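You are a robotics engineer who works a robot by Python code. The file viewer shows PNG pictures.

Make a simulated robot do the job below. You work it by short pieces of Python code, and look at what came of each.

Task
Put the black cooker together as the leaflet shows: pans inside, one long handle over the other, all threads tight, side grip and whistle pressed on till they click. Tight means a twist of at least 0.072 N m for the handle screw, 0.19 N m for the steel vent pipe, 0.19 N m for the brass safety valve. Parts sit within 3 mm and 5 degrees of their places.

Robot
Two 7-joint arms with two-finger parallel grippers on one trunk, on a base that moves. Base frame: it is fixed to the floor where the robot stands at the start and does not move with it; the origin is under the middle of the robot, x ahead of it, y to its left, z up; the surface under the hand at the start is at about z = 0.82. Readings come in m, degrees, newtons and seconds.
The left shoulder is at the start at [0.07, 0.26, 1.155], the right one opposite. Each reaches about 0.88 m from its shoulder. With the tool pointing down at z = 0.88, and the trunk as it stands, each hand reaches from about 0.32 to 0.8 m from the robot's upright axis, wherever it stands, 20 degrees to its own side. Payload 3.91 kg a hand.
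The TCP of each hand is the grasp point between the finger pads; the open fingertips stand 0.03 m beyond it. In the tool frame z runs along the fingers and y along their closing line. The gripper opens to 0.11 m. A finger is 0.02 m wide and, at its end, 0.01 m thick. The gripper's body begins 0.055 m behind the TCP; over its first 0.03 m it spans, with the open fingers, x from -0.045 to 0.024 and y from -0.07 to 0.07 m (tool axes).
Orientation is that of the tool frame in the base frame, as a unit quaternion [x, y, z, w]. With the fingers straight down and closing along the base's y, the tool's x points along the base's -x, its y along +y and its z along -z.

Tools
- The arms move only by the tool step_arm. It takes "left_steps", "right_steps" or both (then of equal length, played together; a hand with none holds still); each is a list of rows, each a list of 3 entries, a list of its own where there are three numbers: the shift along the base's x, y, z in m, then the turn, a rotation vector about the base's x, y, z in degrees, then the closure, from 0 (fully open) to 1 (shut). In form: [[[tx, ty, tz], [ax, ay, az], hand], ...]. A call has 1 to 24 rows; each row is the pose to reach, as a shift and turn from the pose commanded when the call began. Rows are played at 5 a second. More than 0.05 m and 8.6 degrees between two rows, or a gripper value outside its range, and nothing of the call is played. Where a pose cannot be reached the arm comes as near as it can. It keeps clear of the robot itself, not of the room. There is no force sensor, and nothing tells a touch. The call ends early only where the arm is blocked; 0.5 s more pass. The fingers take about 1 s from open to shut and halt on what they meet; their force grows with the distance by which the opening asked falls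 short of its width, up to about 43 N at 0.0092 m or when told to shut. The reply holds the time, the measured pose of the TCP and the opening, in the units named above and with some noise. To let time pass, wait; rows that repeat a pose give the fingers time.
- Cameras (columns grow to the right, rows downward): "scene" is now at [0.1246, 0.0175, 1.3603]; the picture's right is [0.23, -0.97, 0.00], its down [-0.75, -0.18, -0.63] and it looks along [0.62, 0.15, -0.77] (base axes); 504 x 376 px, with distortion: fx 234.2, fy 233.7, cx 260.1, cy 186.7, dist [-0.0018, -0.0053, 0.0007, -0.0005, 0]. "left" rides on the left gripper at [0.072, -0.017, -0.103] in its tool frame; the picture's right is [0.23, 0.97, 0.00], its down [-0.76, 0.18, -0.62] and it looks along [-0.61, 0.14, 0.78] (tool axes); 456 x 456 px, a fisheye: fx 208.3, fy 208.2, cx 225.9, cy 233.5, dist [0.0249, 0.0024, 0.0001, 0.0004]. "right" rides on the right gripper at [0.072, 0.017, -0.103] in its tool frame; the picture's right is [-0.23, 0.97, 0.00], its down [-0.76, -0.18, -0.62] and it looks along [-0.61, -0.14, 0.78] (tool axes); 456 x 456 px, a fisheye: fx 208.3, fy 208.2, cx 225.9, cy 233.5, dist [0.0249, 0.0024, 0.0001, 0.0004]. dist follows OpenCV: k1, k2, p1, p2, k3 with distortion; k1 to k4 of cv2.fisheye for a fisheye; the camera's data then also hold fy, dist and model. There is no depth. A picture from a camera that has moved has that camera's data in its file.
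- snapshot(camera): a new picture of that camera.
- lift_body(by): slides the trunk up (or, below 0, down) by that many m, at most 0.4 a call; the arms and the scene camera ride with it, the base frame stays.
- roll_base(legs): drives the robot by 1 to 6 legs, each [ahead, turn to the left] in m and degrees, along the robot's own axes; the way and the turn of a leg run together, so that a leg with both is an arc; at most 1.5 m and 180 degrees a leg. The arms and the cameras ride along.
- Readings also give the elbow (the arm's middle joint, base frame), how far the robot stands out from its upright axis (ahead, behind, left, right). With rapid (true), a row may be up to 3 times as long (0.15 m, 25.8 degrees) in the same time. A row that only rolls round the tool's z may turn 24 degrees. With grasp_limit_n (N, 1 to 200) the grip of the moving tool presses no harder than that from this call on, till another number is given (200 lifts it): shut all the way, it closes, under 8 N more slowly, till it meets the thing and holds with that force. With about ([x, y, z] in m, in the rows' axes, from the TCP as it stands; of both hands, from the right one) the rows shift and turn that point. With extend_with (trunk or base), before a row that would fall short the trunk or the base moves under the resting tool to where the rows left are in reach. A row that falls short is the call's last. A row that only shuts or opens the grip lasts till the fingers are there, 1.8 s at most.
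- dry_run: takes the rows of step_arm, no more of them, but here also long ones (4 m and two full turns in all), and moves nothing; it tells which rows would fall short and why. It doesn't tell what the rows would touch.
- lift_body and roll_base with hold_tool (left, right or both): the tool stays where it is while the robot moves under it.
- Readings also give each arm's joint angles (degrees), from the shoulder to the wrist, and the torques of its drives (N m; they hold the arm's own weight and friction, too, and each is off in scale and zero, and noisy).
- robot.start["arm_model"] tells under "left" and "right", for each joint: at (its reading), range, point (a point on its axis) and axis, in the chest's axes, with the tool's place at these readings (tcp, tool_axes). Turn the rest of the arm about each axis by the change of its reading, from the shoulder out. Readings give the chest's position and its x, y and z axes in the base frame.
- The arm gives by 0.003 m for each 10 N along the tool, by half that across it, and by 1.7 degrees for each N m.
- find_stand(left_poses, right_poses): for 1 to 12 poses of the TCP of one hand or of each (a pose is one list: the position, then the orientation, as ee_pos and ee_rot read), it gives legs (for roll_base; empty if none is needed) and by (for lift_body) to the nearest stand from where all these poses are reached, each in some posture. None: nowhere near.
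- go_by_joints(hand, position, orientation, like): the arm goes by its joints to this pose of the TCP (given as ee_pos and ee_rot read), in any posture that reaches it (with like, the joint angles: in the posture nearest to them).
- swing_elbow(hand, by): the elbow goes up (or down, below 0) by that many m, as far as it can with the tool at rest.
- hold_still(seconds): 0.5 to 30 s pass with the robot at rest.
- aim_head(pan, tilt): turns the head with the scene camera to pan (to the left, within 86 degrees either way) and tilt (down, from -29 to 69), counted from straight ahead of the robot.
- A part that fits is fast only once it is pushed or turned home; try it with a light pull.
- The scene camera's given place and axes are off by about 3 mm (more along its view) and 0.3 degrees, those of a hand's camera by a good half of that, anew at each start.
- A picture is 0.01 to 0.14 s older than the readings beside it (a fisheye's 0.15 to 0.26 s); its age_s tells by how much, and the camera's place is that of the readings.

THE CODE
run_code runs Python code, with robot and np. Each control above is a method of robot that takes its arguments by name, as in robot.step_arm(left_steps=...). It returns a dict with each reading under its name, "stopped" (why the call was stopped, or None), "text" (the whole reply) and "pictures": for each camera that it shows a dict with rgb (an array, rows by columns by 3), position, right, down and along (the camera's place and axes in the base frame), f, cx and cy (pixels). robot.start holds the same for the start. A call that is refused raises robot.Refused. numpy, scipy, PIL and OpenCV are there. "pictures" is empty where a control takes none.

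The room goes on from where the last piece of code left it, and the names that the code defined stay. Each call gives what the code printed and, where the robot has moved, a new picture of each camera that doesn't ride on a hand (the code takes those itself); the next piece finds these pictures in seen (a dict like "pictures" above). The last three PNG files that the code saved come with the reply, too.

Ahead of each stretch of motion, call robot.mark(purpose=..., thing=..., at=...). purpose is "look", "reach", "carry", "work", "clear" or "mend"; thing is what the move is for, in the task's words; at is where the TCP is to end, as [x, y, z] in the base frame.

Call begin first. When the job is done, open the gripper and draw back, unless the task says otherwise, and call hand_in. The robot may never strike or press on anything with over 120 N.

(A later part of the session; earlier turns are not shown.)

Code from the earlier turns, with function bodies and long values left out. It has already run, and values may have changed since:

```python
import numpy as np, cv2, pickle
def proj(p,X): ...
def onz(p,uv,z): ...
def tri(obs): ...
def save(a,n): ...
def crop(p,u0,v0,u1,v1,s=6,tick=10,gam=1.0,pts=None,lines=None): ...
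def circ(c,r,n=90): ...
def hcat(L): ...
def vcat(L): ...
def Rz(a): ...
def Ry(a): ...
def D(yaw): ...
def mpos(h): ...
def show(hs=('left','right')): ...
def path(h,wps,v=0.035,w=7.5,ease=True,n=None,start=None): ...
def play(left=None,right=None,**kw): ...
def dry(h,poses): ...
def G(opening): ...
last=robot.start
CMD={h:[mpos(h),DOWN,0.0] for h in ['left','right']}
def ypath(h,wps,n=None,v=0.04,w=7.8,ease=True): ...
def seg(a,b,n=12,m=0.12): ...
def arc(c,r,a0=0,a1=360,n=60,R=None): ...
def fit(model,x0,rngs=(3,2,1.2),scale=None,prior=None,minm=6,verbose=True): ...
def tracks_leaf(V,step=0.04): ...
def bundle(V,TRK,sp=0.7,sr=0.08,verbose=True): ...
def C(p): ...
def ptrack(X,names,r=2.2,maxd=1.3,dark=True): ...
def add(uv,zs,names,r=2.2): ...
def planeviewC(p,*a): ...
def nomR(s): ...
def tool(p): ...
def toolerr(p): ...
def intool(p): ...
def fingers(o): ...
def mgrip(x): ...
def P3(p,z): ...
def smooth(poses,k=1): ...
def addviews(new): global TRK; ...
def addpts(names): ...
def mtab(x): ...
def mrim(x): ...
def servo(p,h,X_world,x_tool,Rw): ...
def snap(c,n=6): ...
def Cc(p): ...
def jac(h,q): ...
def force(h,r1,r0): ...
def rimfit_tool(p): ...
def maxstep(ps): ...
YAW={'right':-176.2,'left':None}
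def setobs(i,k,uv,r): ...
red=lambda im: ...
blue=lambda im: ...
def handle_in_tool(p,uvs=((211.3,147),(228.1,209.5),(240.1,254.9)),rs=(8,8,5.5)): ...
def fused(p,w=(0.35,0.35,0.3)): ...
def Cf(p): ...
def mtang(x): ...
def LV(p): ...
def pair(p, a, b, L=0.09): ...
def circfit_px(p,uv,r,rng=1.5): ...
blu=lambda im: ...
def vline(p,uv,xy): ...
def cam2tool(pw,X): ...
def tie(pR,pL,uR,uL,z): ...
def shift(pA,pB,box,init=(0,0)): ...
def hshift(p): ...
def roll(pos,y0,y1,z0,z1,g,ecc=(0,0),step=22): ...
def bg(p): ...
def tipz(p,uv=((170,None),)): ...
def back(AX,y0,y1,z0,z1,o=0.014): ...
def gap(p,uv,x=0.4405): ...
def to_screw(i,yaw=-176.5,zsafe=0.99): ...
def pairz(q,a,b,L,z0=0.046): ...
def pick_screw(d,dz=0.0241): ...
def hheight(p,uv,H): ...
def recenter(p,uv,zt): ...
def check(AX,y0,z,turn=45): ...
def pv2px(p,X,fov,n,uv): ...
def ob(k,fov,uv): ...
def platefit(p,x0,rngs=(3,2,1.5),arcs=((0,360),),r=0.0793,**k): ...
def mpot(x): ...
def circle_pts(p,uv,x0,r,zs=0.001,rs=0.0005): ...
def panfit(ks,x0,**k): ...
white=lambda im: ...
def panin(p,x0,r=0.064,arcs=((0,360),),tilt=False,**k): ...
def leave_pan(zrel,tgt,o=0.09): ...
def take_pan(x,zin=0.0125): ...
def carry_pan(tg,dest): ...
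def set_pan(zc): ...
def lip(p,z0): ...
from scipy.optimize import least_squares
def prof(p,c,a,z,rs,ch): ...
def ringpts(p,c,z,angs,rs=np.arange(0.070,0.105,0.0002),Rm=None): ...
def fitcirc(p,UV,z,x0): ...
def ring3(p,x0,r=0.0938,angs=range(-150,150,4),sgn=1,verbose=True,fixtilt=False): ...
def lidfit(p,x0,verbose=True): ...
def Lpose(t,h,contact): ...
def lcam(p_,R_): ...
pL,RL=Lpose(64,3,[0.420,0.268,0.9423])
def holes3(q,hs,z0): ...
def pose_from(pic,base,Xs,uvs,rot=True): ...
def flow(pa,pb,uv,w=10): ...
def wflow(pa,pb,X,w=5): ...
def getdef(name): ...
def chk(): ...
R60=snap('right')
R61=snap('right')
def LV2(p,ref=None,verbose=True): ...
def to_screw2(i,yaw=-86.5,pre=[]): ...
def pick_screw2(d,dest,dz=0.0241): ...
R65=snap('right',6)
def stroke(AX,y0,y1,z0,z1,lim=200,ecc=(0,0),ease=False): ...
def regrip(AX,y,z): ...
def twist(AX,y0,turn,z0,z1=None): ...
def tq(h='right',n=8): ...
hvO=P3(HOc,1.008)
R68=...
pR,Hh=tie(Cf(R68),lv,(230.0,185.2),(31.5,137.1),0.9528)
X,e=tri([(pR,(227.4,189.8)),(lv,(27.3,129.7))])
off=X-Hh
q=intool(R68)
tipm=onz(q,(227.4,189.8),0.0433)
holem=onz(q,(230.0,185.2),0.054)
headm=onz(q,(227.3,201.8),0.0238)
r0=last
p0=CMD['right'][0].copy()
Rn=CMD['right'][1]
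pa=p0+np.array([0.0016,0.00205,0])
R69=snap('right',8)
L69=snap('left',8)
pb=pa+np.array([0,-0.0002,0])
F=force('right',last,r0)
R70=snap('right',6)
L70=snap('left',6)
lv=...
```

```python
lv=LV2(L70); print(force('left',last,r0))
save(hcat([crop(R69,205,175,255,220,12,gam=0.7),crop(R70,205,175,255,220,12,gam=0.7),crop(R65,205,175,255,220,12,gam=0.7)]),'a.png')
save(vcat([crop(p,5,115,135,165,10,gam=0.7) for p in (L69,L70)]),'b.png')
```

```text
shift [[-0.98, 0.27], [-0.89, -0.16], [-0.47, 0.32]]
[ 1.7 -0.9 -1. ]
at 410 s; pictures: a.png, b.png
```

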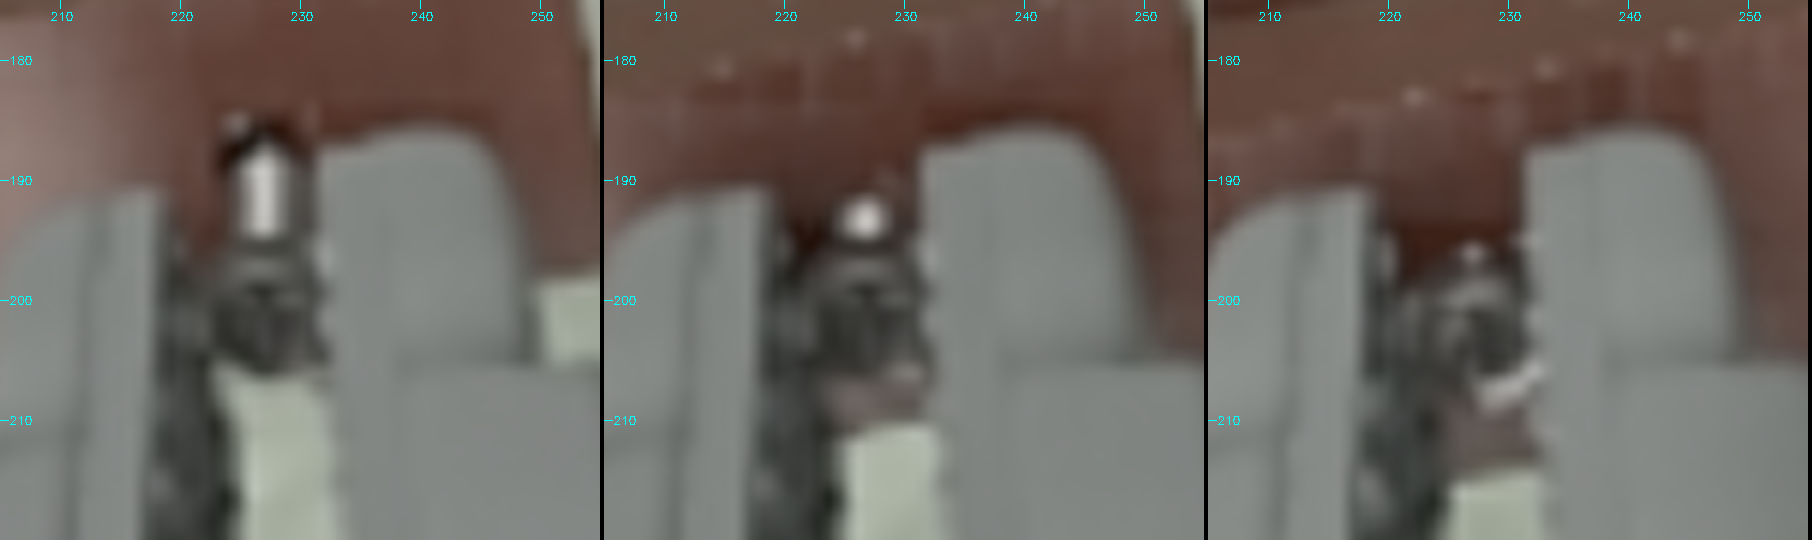

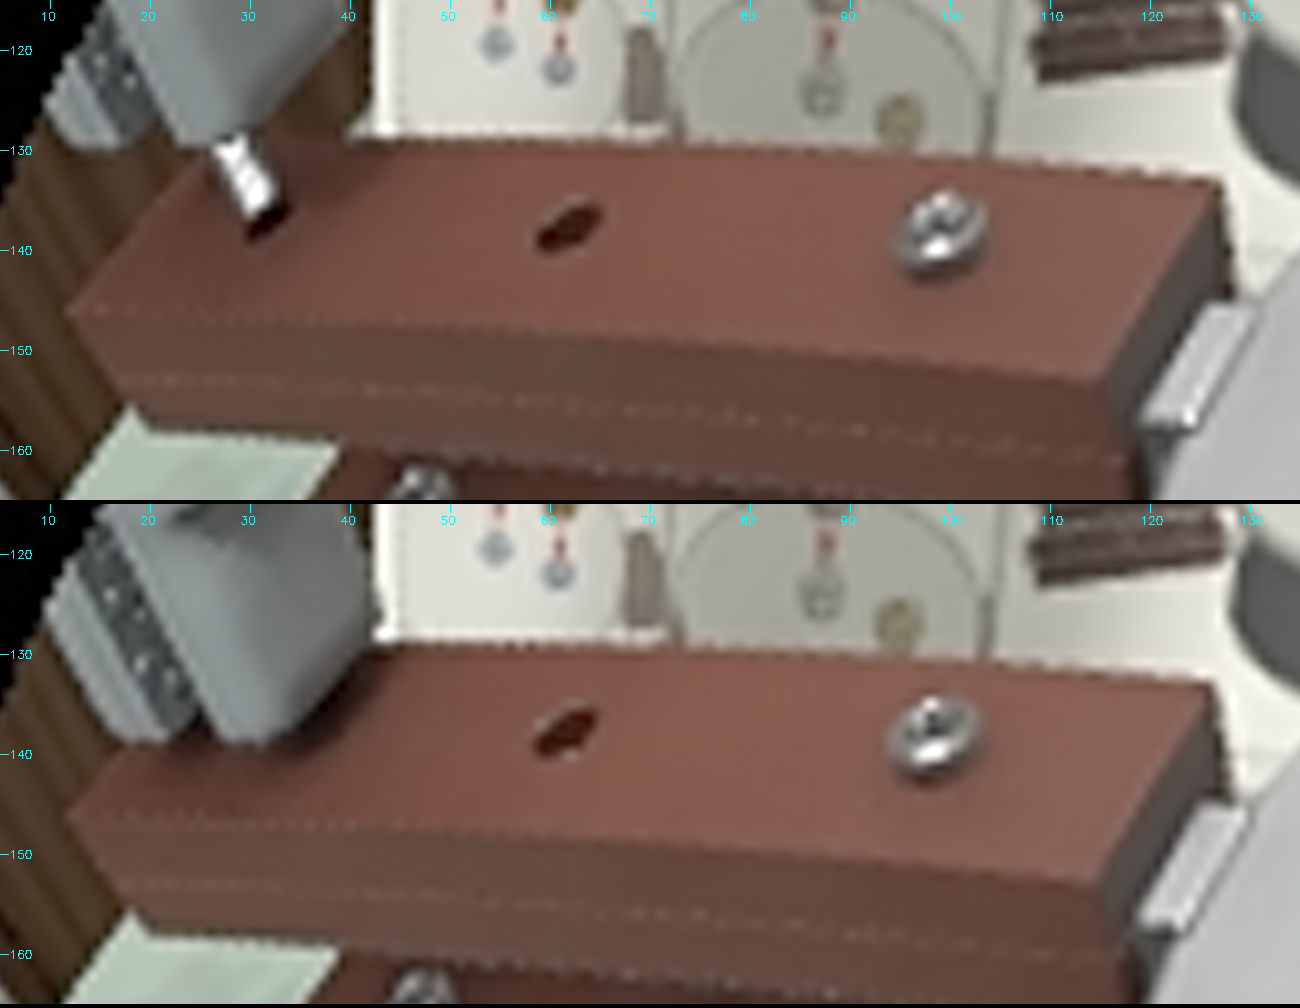

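```python
q=intool(R69)
for z in (0.0452,0.046):
    print('hole',(onz(q,(226.7,188.3),z)*1e3).round(2))
print('tip',(onz(q,(227.0,189.6),0.0433)*1e3).round(2),'head',(onz(q,(227.3,201.8),0.0238)*1e3).round(2))
# handle edges in R69/R70 against the screw
def edges(p,zt):
    q=intool(p)
    def model(x):
        Rm=Rz(x[2]); c=np.array([x[0],x[1],zt])
        f=lambda a,b:c+Rm.apply([a,b,0])
        return [(q,)+seg(f(0.01375,-0.06),f(0.01375,0.019),n=25,m=0.02),(q,)+seg(f(-0.01375,-0.003),f(-0.01375,0.003),n=4,m=0.02),(q,)+seg(f(0.012,0.020),f(0.0,0.020),n=8,m=0.02)]
    return model
q61=intool(R61); Xo=onz(q61,(207.4,132.3),0.0442)
save(hcat([crop(q61,197,122,218,143,30,gam=0.5,tick=2),crop(q61,197,122,218,143,30,gam=0.5,tick=2,lines=[circ(Xo,0.00275),circ(Xo+[0,0,0.01],0.0022),circ(Xo+[0,0,0.01],0.00275)])]),'a.png')
save(hcat([crop(R69,170,150,280,220,7,gam=0.7),crop(R70,170,150,280,220,7,gam=0.7)]),'b.png')
q60=intool(R60); Xo0=onz(q60,(210.4,145.0),0.0152)
save(hcat([crop(q60,200,134,221,155,30,gam=0.5,tick=2),crop(q60,200,134,221,155,30,gam=0.5,tick=2,lines=[circ(Xo0,0.00275),circ(Xo0+[0,0,0.0105],0.0022)])]),'c.png')
```

```text
hole [ 1.26 -0.37 45.2 ]
hole [ 0.88 -0.46 46.  ]
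tip [ 0.99 -0.21 43.3 ] head [ 0.94 -0.18 23.8 ]
at 410 s; pictures: a.png, b.png, c.png
```

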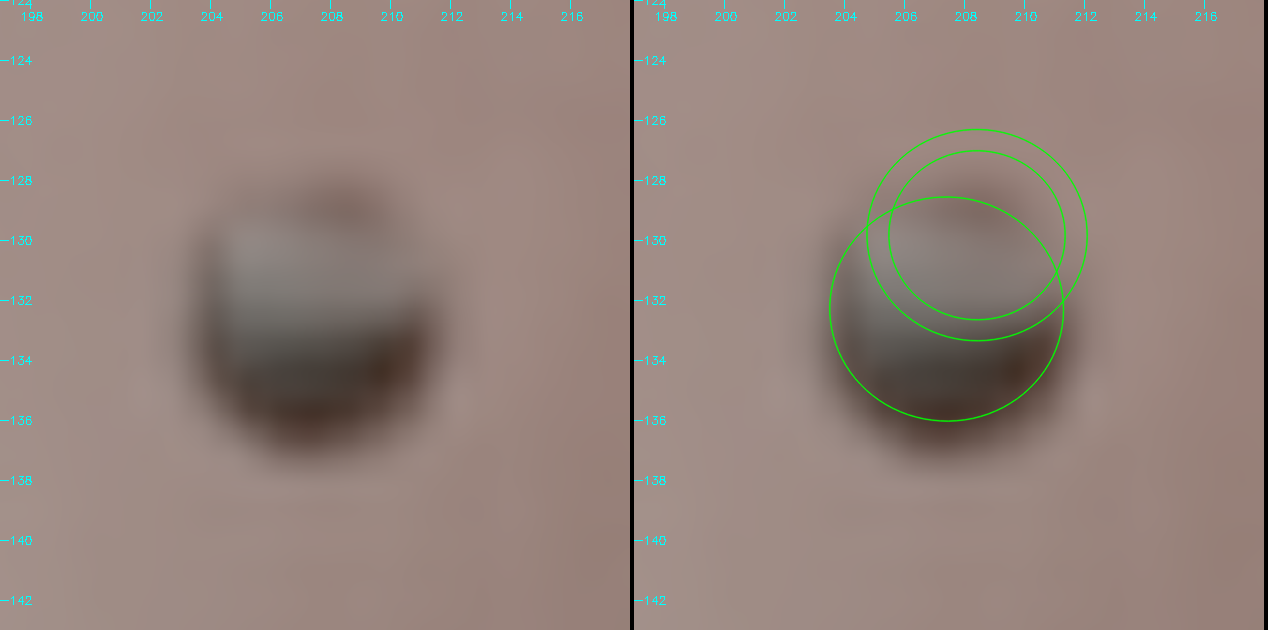

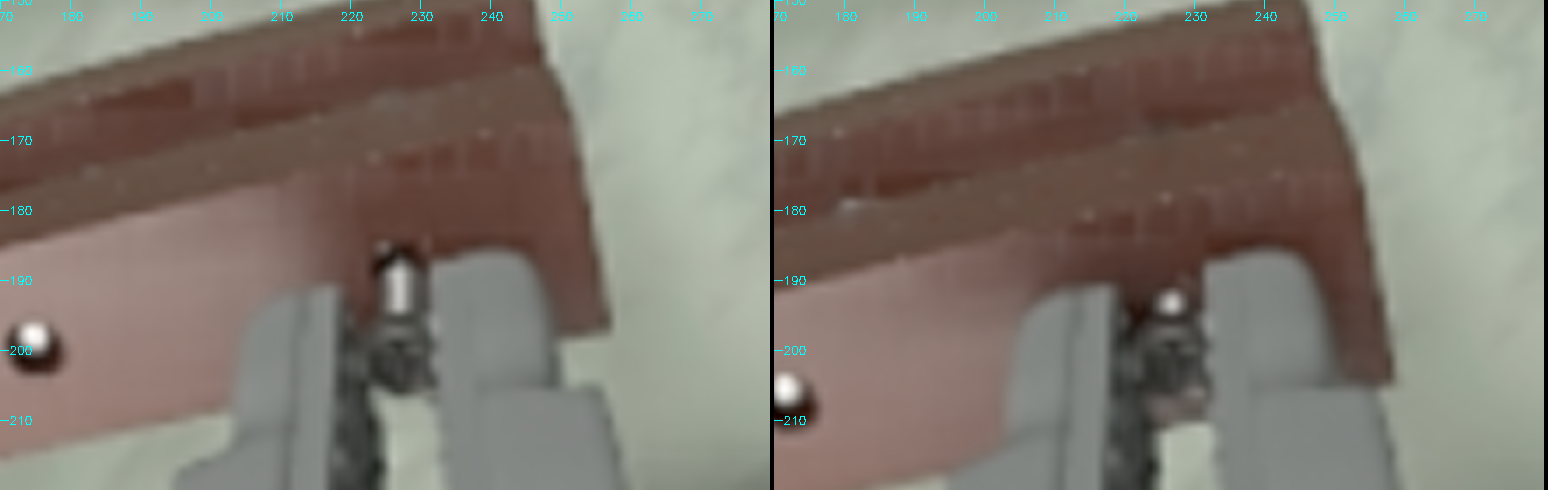

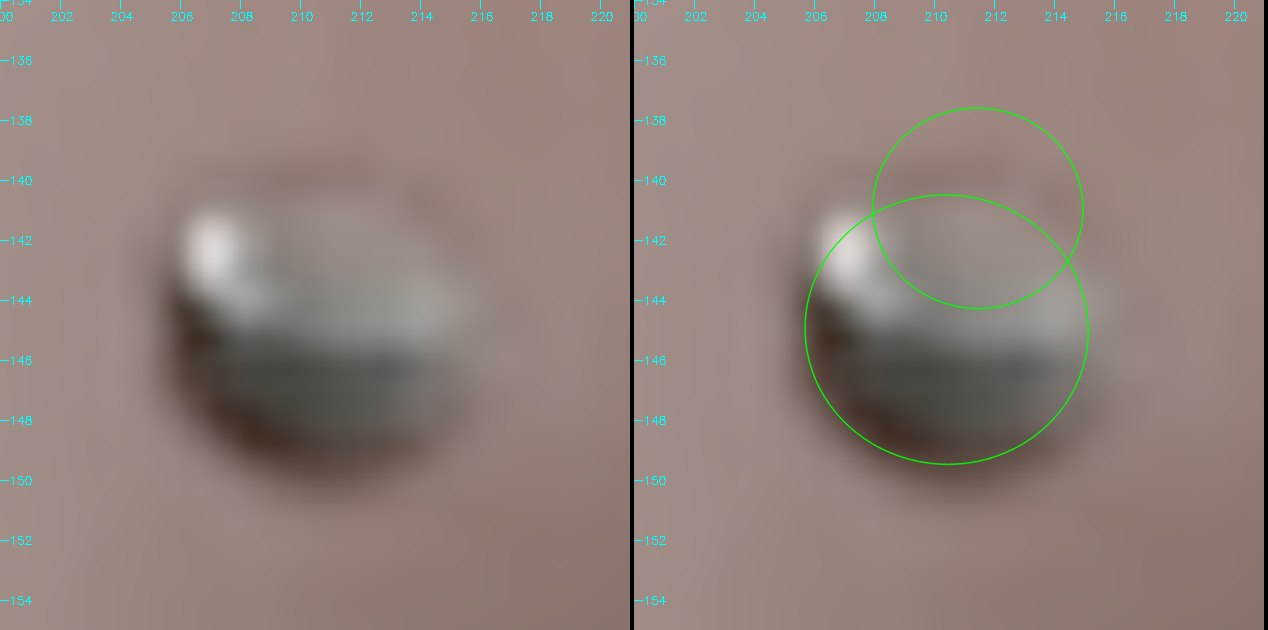

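```python
def hfit(p,x0,hole_y=0.0,show_=None):
    q=intool(p)
    def model(x):
        Rm=Rz(x[3]); c=np.array([x[0],x[1],x[2]])
        f=lambda a,b,dz=0:c+Rm.apply([a,b,dz])
        return [(q,)+seg(f(0.01375,-0.075),f(0.01375,-0.03),n=20,m=0.02),(q,)+seg(f(-0.01375,-0.075),f(-0.01375,-0.026),n=20,m=0.02),(q,)+seg(f(0.012,0.020),f(-0.012,0.020),n=12,m=0.02),
                (q,)+seg(f(0.01375,-0.07,0.019),f(0.01375,0.018,0.019),n=25,m=0.02),(q,)+arc(f(0,-0.045),0.0031,0,360,24)]
    x=fit(model,np.array(x0,float),rngs=(3,2,1.2),scale=[.001,.001,.001,1],minm=3)
    print(np.round(x[:3]*1e3,2),round(x[3],2)); return x,[m[1] for m in model(x)]
x69,L1_=hfit(R69,[0.001,-0.0004,0.0456,0]); x70,L2_=hfit(R70,[0.001,-0.0004,0.0335,0])
save(vcat([crop(intool(R69),120,155,270,240,9,gam=0.7,lines=L1_),crop(intool(R70),120,155,270,240,9,gam=0.7,lines=L2_)]),'a.png')
```

```text
20/20:0.01~0.11 20/20:-0.05~0.20 0/12:0.00~0.00 25/25:0.01~0.27 24/24:-0.36~0.38
[ 2.02  0.4  43.75] -0.18
20/20:0.19~0.11 19/20:-0.23~0.16 12/12:-0.13~0.13 25/25:0.02~0.36 22/24:0.32~0.65
[ 2.3   2.07 30.78] -0.06
at 410 s; pictures: a.png
```

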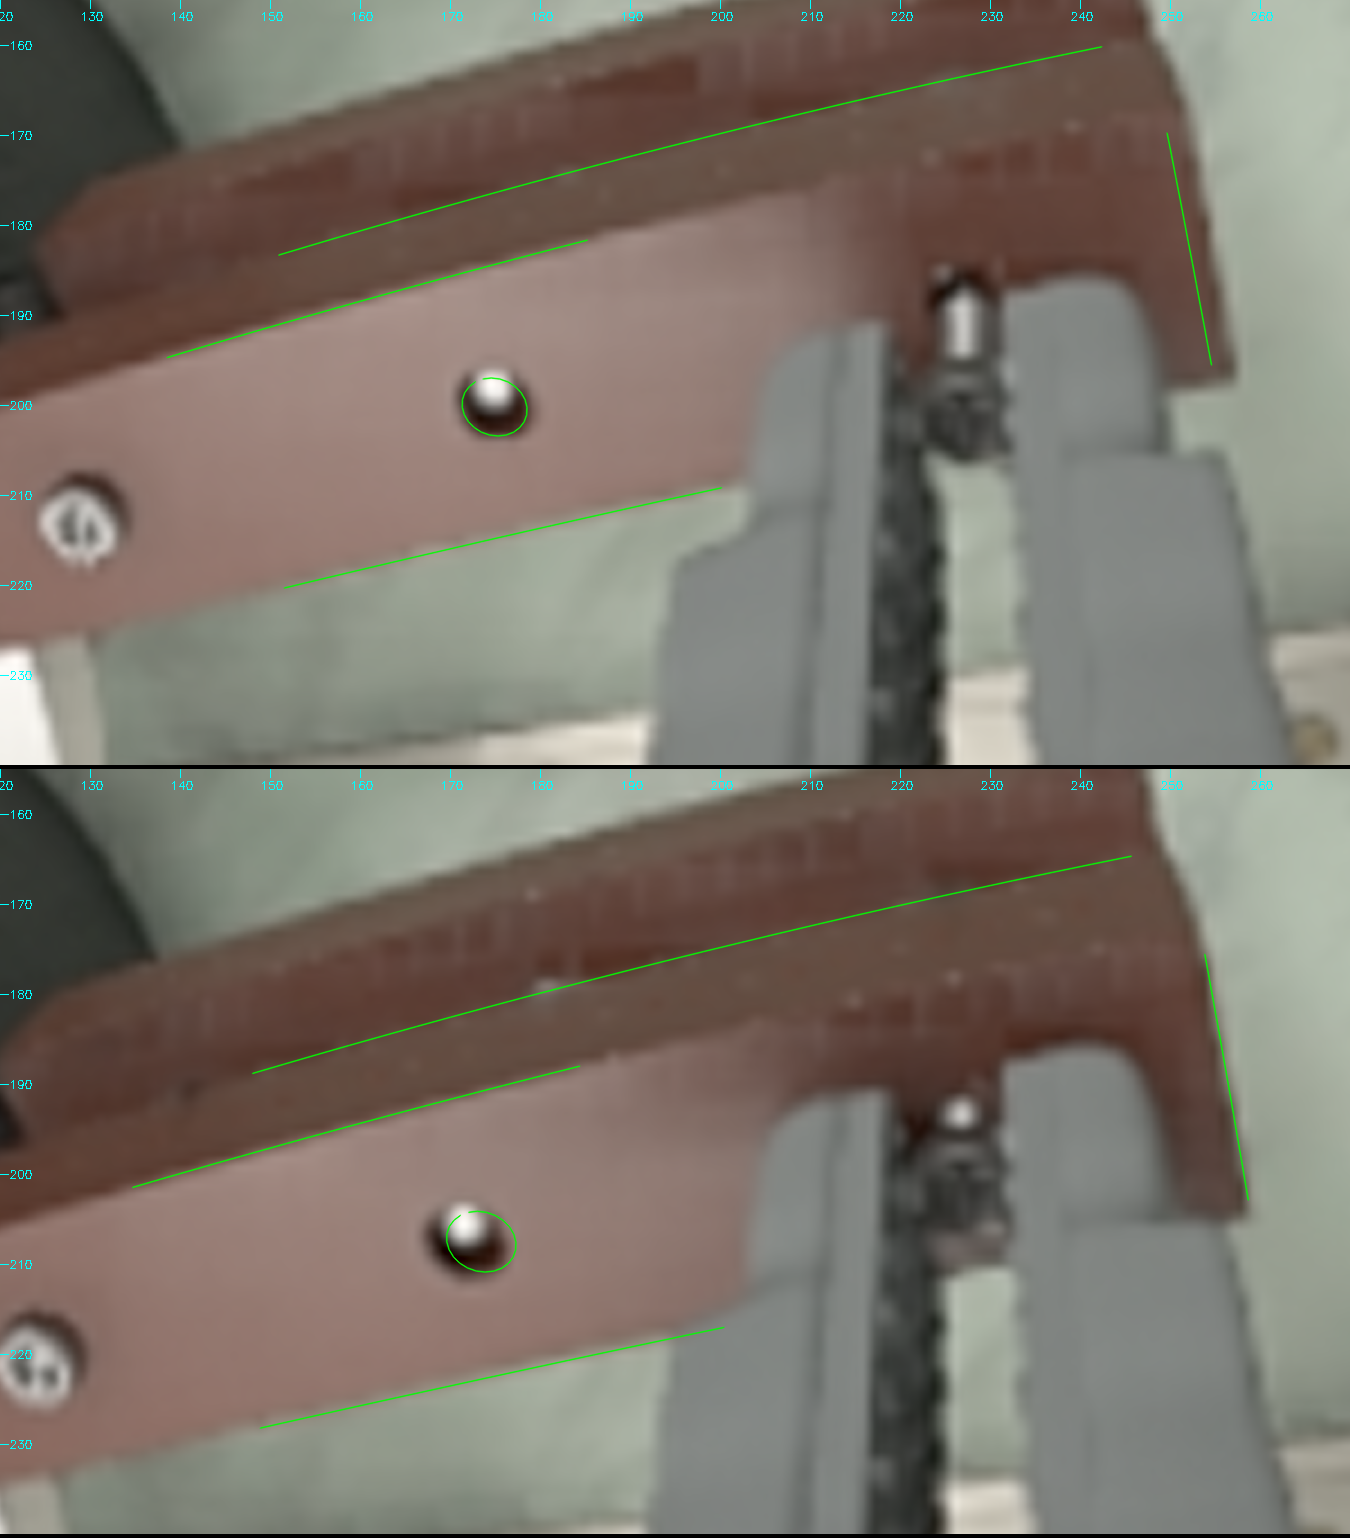

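```python
q=intool(R69)
uvA=np.array([(174.9,200.0),(128.5,212.7),(256.0,196.5)]); zA=[0.0458,0.043,0.0458]
uvB=np.array([flow(R69,R70,[u],7)[0] for u in uvA]); print(uvB)
uvB2=np.array([(172.0,207.3),(123.5,221.0),(257.5,204.3)])
XA=np.array([onz(q,u,z) for u,z in zip(uvA,zA)]); print((XA*1e3).round(2))
for B in (uvB,uvB2):
    s=least_squares(lambda t:(proj(q,XA+t)-B).ravel(),[0,0,-0.012]); print((s.x*1e3).round(2),s.fun.round(2))
q68=intool(R68); 
save(hcat([crop(R68,115,175,190,225,12,gam=0.7),crop(R69,115,175,190,225,12,gam=0.7)]),'a.png')
```

```text
[[171.6755   207.57213 ]
 [123.455666 220.66852 ]
 [257.8466   204.49527 ]]
[[  1.07 -45.34  45.8 ]
 [  1.86 -91.43  43.  ]
 [-11.76  21.54  45.8 ]]
[ -0.14  -0.15 -12.35] [ 0.09  0.23 -0.04  0.05 -0.04 -0.28]
[ -0.35  -0.29 -11.88] [-0.18  0.46  0.1  -0.36  0.1  -0.12]
at 410 s; pictures: a.png
```

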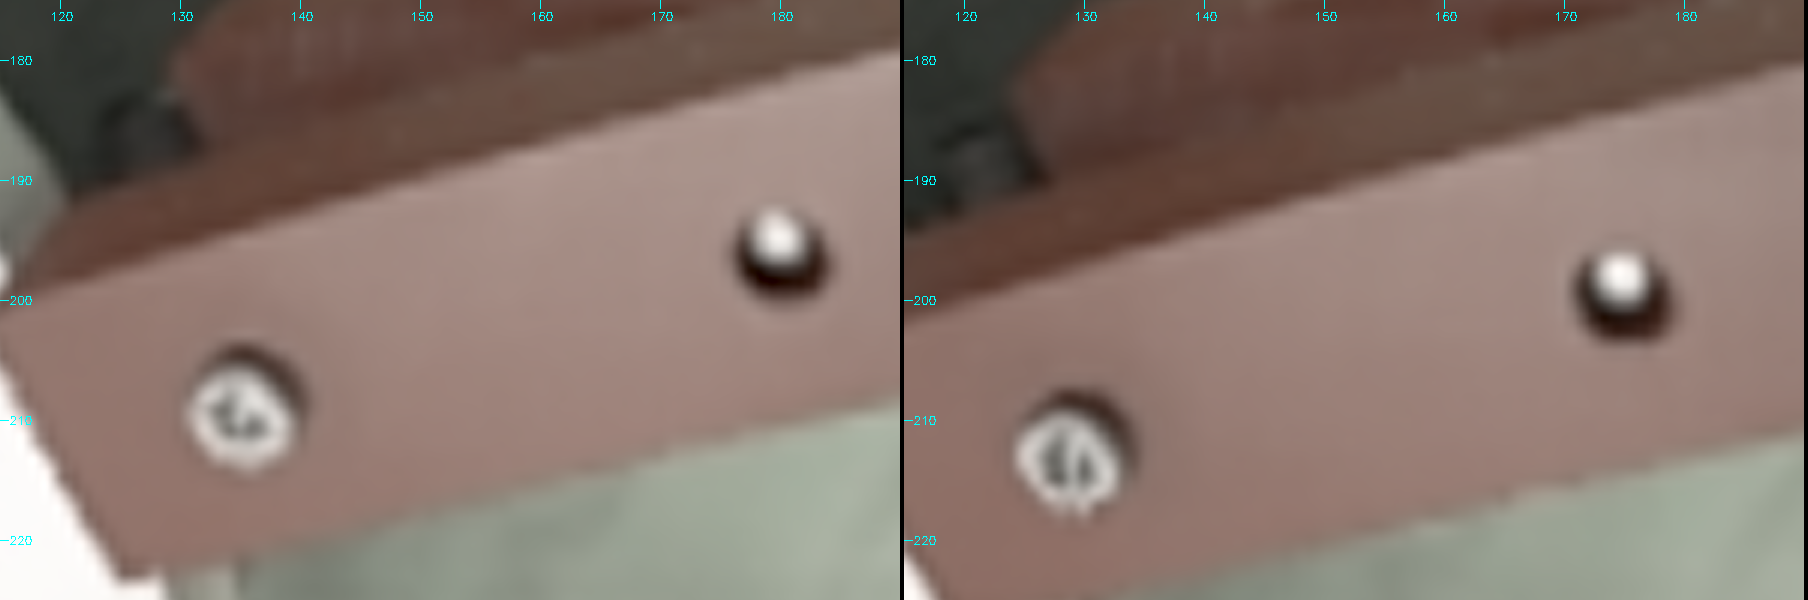

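```python
robot.mark(purpose='mend',thing='handle screw',at=[0.4567,0.4788,0.984])
pc=pb+np.array([0.0000,-0.0010,0])
play(right=[(P3(pb,0.9875),Rn,1.0),(P3(pc,0.9885),Rn,1.0),(P3(pc,0.987),Rn,1.0),(P3(pc,0.9852),Rn,1.0),(P3(pc,0.9842),Rn,1.0)]); show(['right']); F=force('right',last,r0); print(F)
R71=snap('right',6); L71=snap('left',6)
uvB=np.array([flow(R69,R71,[u],7)[0] for u in uvA]); s=least_squares(lambda t:(proj(q,XA+t)-uvB).ravel(),[0,0,-0.012]); print((s.x*1e3).round(2),s.fun.round(2))
save(hcat([crop(R70,205,175,255,220,12,gam=0.7),crop(R71,205,175,255,220,12,gam=0.7)]),'a.png')
```

```text
right pos [0.457  0.4776 0.9848] err(mm) [ 0.3 -1.1  0.6] rerr [-0.01  0.46 -0.14] yaw 2.9 open 0.0079
   q [88.4, -16.3, -123.8, 49.4, -62.3, 20.0, -155.4] tq [24.05, 0.41, 4.1, -3.26, 0.32, -0.12, 0.27]
   t 411.5 stopped None chest [0.0829, 0.0352, 1.3651] base [0.0865, 0.0341, 46.4]
[0.5 0.7 0.2]
[ -0.74   1.   -13.75] [-0.03  0.12  0.06  0.25 -0.01 -0.35]
at 412 s; pictures: scene, a.png
```

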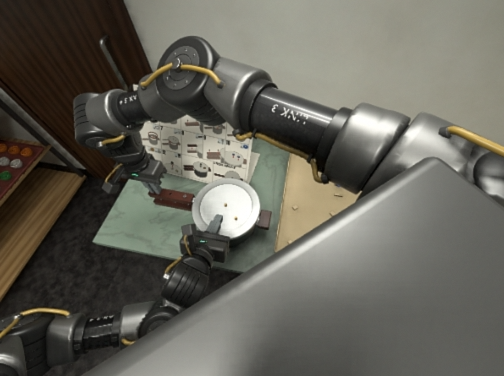

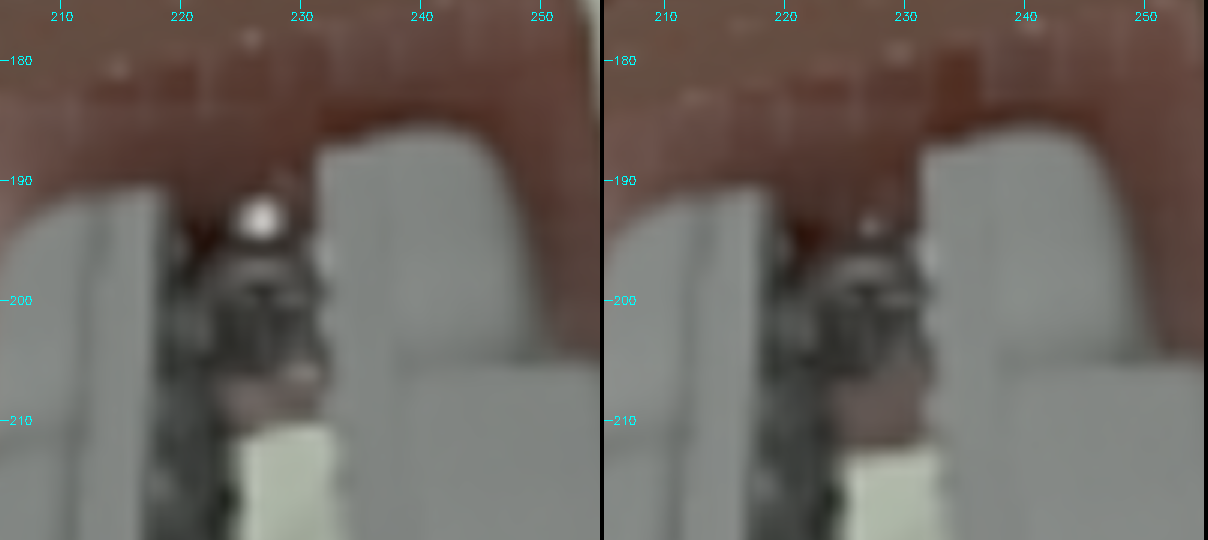

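```python
robot.mark(purpose='work',thing='handle screw',at=[0.4567,0.4788,0.982])
ecc=(0.0008,-0.0001); AX=CMD['right'][0]+Rn.apply([ecc[0],ecc[1],0])
play(right=[(P3(CMD['right'][0],0.9833),Rn,1.0)]+roll(AX,3,-318,0.9832,0.9824,1.0,ecc),grasp_limit_n=200); YAW['right']=-318; print(mpos('right'),last['right_opening'],last['right_joint angles'],last['right_joint torques'],force('left',last,r0))
back(AX,-318,14,0.983,0.983,o=0.013); print(last['right_joint angles']); La=snap('left',8); Ra_=snap('right',6); lv=LV2(La)
save(hcat([crop(Ra_,205,180,255,220,14,gam=0.7),crop(lv,10,118,60,158,14,gam=0.7,pts=[P3(Hh,0.9528),P3(Hh,0.9568),P3(Hh,0.9608)])]),'a.png')
```

```text
[0.4571 0.4795 0.984 ] 0.0078 [80.4, -15.9, -101.6, 37.6, -77.3, 1.5, 149.4] [21.19, -0.67, 3.83, -0.23, -0.02, 0.4, 0.26] [ 1.8 -0.1 -1. ]
back [0.4556 0.4776 0.9816] tq7 0.24
[91.2, -17.6, -132.8, 53.5, -53.4, 25.0, -158.9]
shift [[-0.31, 0.88], [-0.45, 1.03], [-0.64, 0.52]]
at 419 s; pictures: scene, a.png
```

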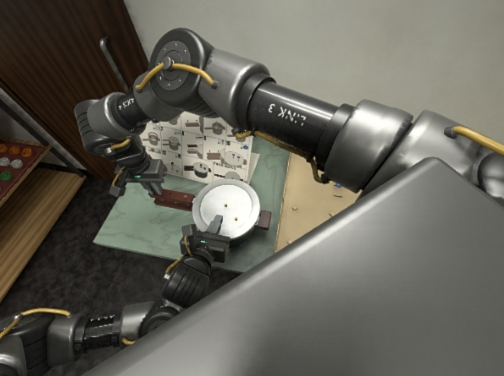

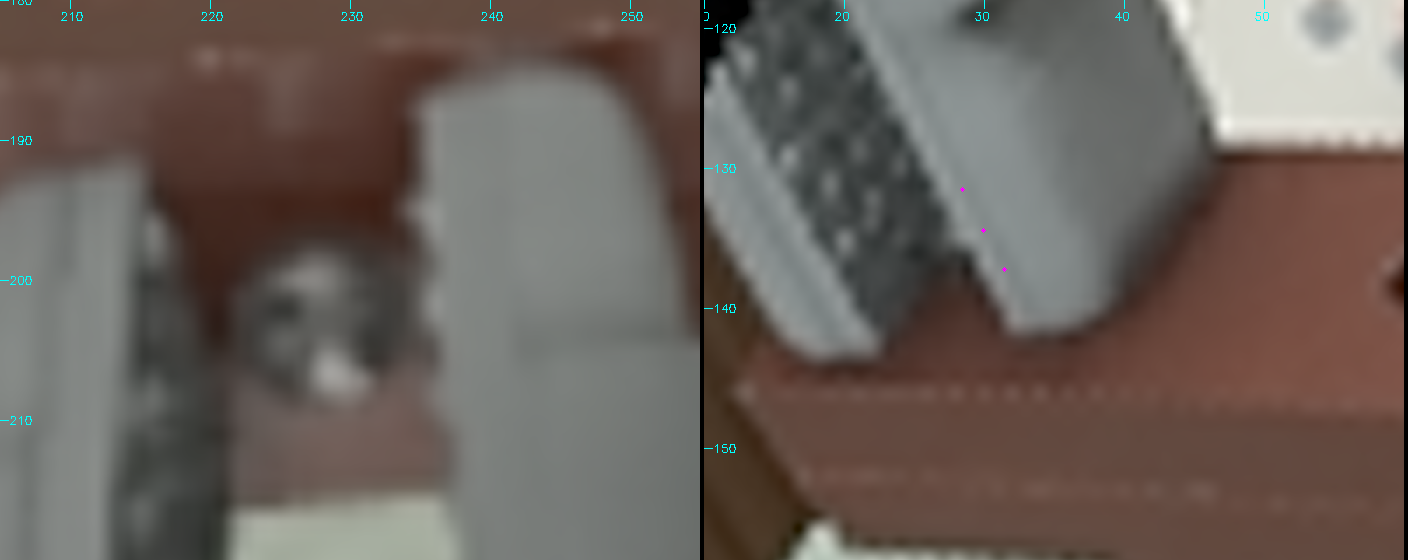

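```python
AX=recenter(Ra_,(227.8,202.6),0.0238)
stroke(AX,14,-331,0.9826,0.982)
back(AX,-331,17,0.9825,0.9825,o=0.013); Rb=snap('right',6); print(last['right_joint angles'])
stroke(AX,17,-331,0.9821,0.9817)
back(AX,-331,17,0.9823,0.9823,o=0.013); Rc=snap('right',6); Lc=snap('left',6); print(last['right_joint angles']); LV2(Lc)
save(hcat([crop(p,205,180,255,220,12,gam=0.7) for p in (Ra_,Rb,Rc)]),'b.png')
```

```text
off [2.10e-01 2.00e-02 2.38e+01]
stroke end [0.4563 0.4788 0.9824] yaw err -0.29 open 0.0079 q7 161.7 tq [21.68, -1.62, 4.01, -0.32, -0.05, 0.32, 0.2] 423.8
back [0.456  0.4786 0.9828] tq7 0.23
[91.8, -17.7, -133.4, 53.9, -52.8, 25.6, -160.9]
stroke end [0.4558 0.4786 0.9824] yaw err -0.29 open 0.0076 q7 161.6 tq [22.07, -0.88, 3.75, -1.09, -0.1, 0.15, 0.26] 432.4
back [0.456  0.4789 0.9826] tq7 0.27
[92.1, -18.1, -134.7, 54.2, -51.6, 26.4, -159.8]
shift [[-0.46, 0.31], [-0.69, 0.49], [-0.64, 0.45]]
at 436 s; pictures: scene, b.png
```

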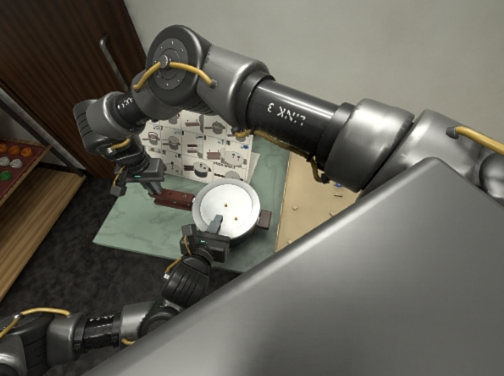

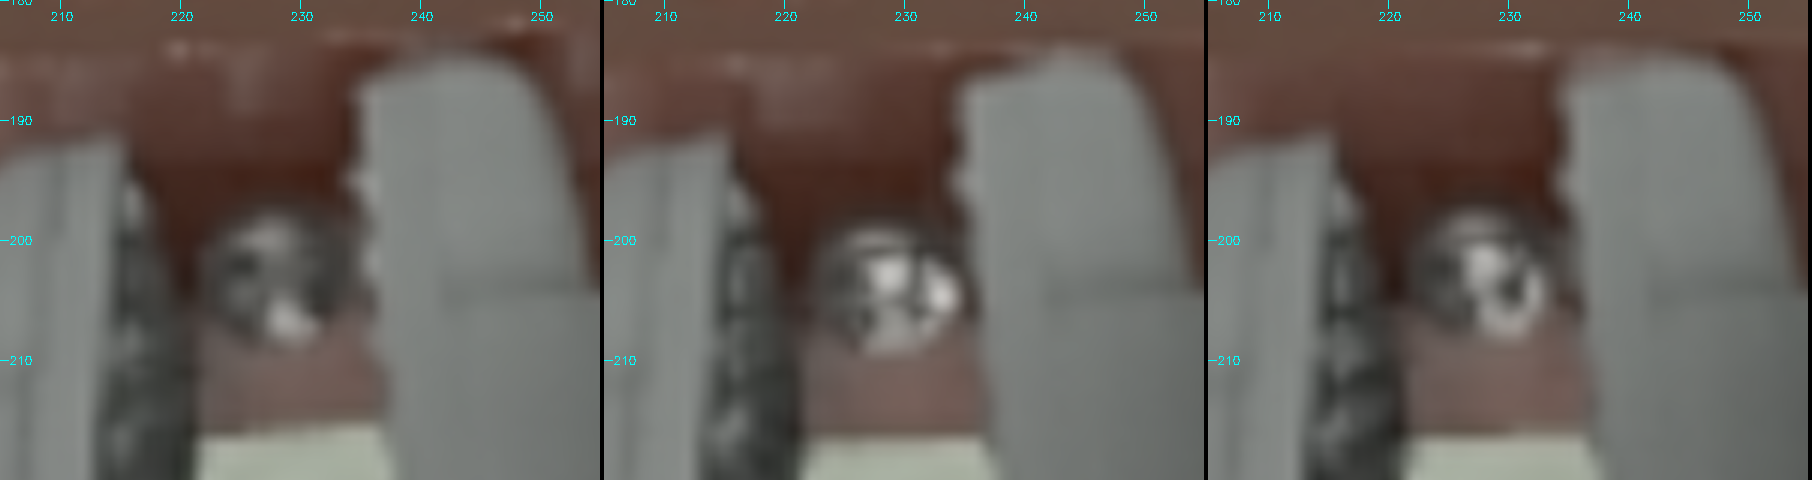

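```python
stroke(AX,17,-331,0.9819,0.9816)
back(AX,-331,17,0.9822,0.9822,o=0.013); Rd=snap('right',6)
regrip(AX,17,0.9817)
twist(AX,17,348,0.9817)
back(AX,-331,-125,0.9822,0.9822,o=0.013); Re=snap('right',8); Le=snap('left',8); lv=LV2(Le)
save(hcat([crop(Rd,205,180,255,220,12,gam=0.7),crop(Re,205,180,255,220,12,gam=1.0),crop(lv,16,122,46,152,16,gam=0.7,pts=[P3(Hh,0.9528),P3(Hh,0.9568),P3(Hh,0.9608)])]),'a.png')
```

```text
stroke end [0.4562 0.4789 0.9823] yaw err -0.51 open 0.0078 q7 161.2 tq [21.57, -1.15, 4.29, 0.09, 0.05, 0.39, 0.26] 441.1
back [0.4554 0.4784 0.9815] tq7 0.18
yaw -331 [0.4568 0.4782 0.9806] yaw err -0.40 0.0078 [22.85, -1.14, 3.78, -1.16, 0.5, -0.02, 0.34]
back [0.4567 0.478  0.9807] tq7 0.23
shift [[-0.38, 0.56], [-0.56, 0.67], [-0.52, 0.46]]
at 453 s; pictures: scene, a.png
```

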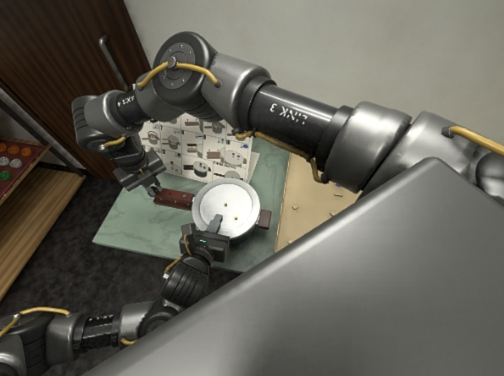

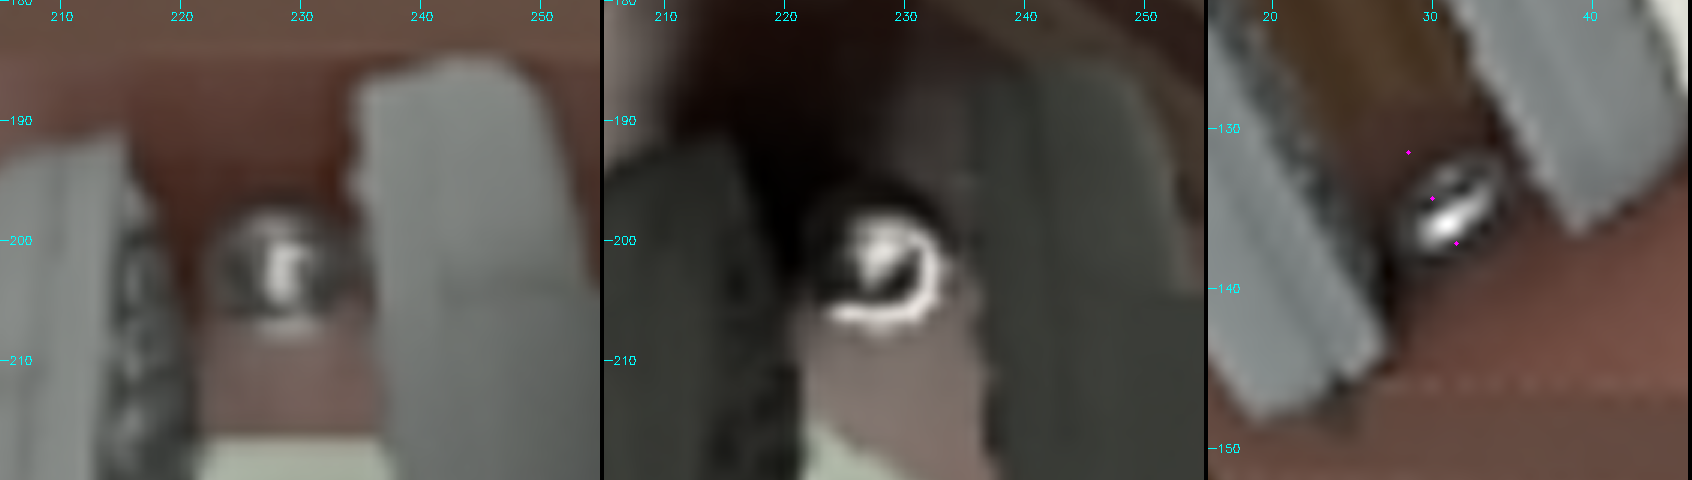

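```python
regrip(AX,-125,0.9817)
twist(AX,-125,135,0.9817)
back(AX,-260,-125,0.9822,0.9822,o=0.013); Rf=snap('right',8); Lf=snap('left',8); lv=LV2(Lf)
save(hcat([crop(p,212,188,242,213,18,gam=1.2) for p in (Re,Rf)]),'a.png')
save(hcat([crop(p,18,122,44,148,20,gam=0.7) for p in (Le,Lf)]),'b.png')
```

```text
yaw -260 [0.4571 0.4782 0.9807] yaw err -0.18 0.0077 [22.92, 0.12, 4.02, -1.36, 0.05, 0.11, 0.3]
back [0.4566 0.4784 0.9806] tq7 0.21
shift [[-0.22, 0.46], [-0.48, 0.54], [-0.43, 0.29]]
at 458 s; pictures: scene, a.png, b.png
```

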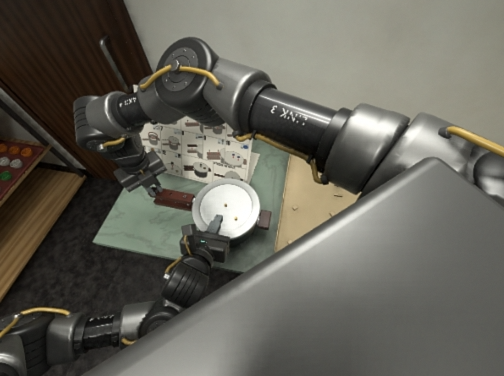

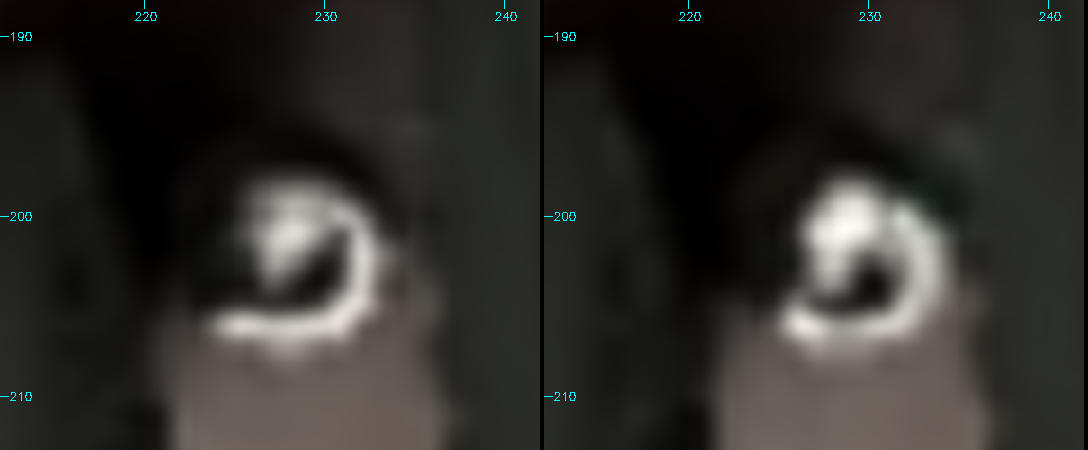

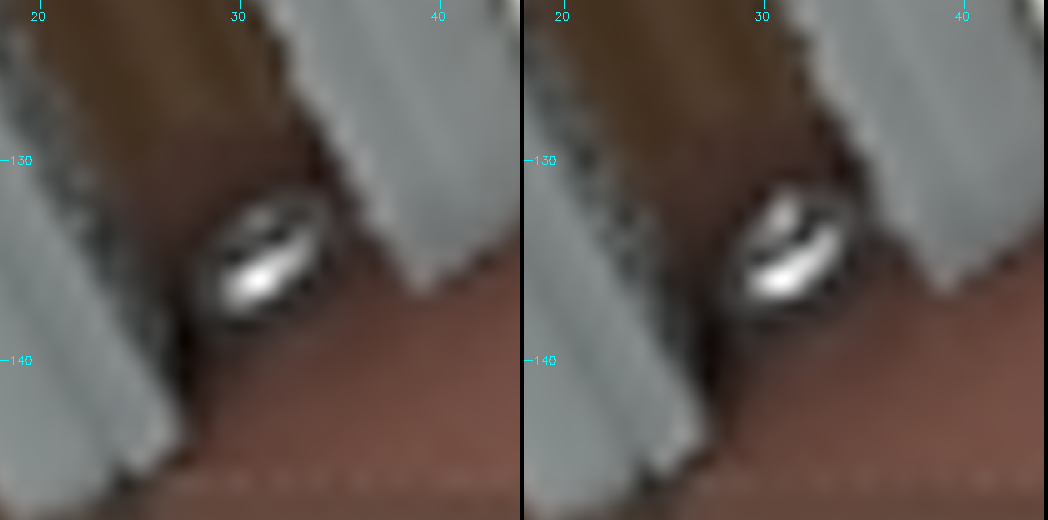

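```python
regrip(AX,-125,0.9821)
twist(AX,-125,45,0.9821)
back(AX,-170,-125,0.9822,0.9822,o=0.013); Rg=snap('right',8); Lg=snap('left',8); lv=LV2(Lg)
save(hcat([crop(p,212,188,242,213,18,gam=1.2) for p in (Re,Rf,Rg)]),'a.png')
save(hcat([crop(p,18,122,44,148,20,gam=0.7) for p in (Le,Lf,Lg)]),'b.png')
```

```text
yaw -170 [0.4568 0.4783 0.9807] yaw err 0.10 0.0075 [21.91, 0.03, 4.11, -1.88, -0.07, 0.26, 0.3]
back [0.4566 0.478  0.9806] tq7 0.19
shift [[-0.46, 0.04], [-0.75, -0.02], [-0.44, -0.04]]
at 462 s; pictures: scene, a.png, b.png
```

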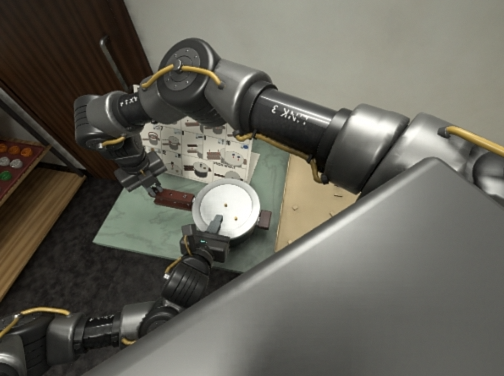

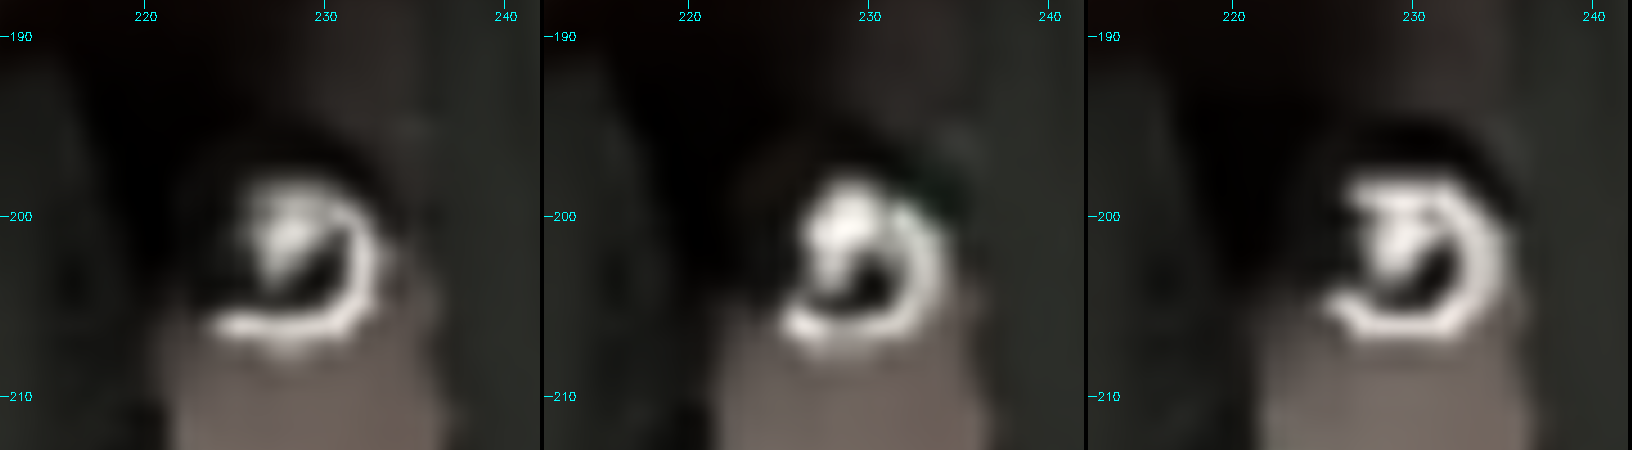

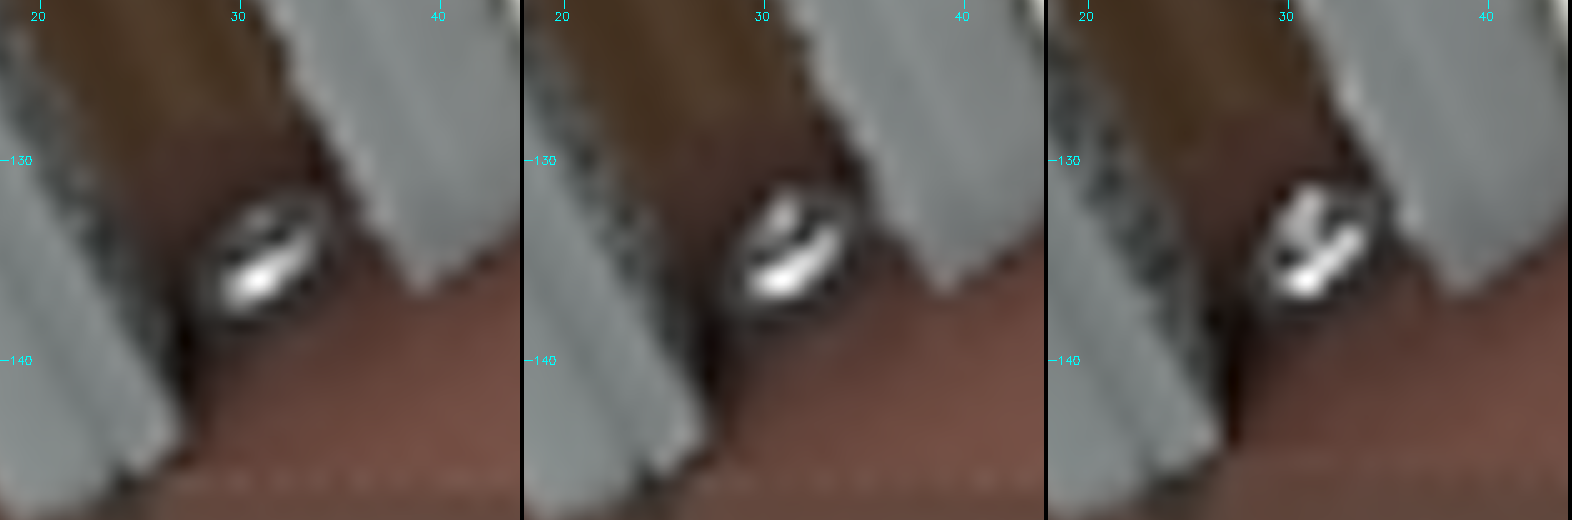

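```python
W1=np.array([0.704,-0.0786,0.8357])
p0=CMD['right'][0].copy()
pr,yw=ypath('right',[(P3(p0,1.004),-127,G(0.016)),(np.array([0.525,0.36,1.015]),-140,G(0.025)),(np.array([0.63,0.08,0.975]),-168,G(0.033)),(P3(W1+[-0.008,0.018,0],0.912),-176.5,G(0.033)),(P3(W1,0.89),-176.5,G(0.033))],v=0.04)
pr=smooth(pr); print(len(pr),maxstep(pr),dry('right',pr))
hd=np.radians(92.9); e=np.array([np.cos(hd),np.sin(hd),0])
def Lrot(t,h): return Rz(h)*Ry(-t)*D(180)
for t in (45,55):
    RG=Lrot(t,-87.1); gp=np.array([0.4640,0.2643,0])+0.212*e; gp[2]=0.9435
    tcp=gp-RG.apply([0,0,0.015])
    pre_=tcp-RG.apply([0,0,0.045])
    pl=path('left',[(P3(pL+[-0.005,0.004,0],0.985),RL,1.0),(np.array([0.372,0.36,1.01]),Lrot(58,-25),G(0.02)),(np.array([0.40,0.48,1.012]),Lrot(t+3,-65),G(0.04)),(pre_+[-0.005,0.0,0.008],RG,G(0.045)),(pre_,RG,G(0.045))],v=0.03,w=7)
    pl=smooth(pl); print(t,np.round(tcp,4),len(pl),maxstep(pl),dry('left',pl+[(tcp,RG,G(0.045))]))
    c=lcam(tcp,RG); print(np.round(c['position'],3),np.round(proj(c,np.array([[0.464,0.264,0.945],[0.431,0.2215,0.945],[0.464,0.264,0.99]]))))
```

```text
18 (np.float64(0.04), 3.7) every row is in reach
45 [0.4527 0.4866 0.9541] 16 (np.float64(0.023), 6.9) left hand would fall short: row 17 (row 17: the arm would meet the other arm; short by 0.029 m and 0.0 degrees; the last pose is in reach with the trunk moved by -0.4 m; with extend_with the robot looks for a place from which the rows are in reach)
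[0.468 0.51  1.078] [[256.  35.]
 [285.  29.]
 [267.   2.]]
55 [0.4527 0.4883 0.9521] 16 (np.float64(0.023), 6.8) left hand would fall short: row 16, 17 (row 16: the arm is stretched; short by 0.012 m and 1.0 degrees; the last pose is in reach with the trunk moved by -0.4 m; with extend_with the robot looks for a place from which the rows are in reach)
[0.467 0.533 1.07 ] [[248.  59.]
 [274.  55.]
 [258.  28.]]
at 462 s; pictures: scene
```

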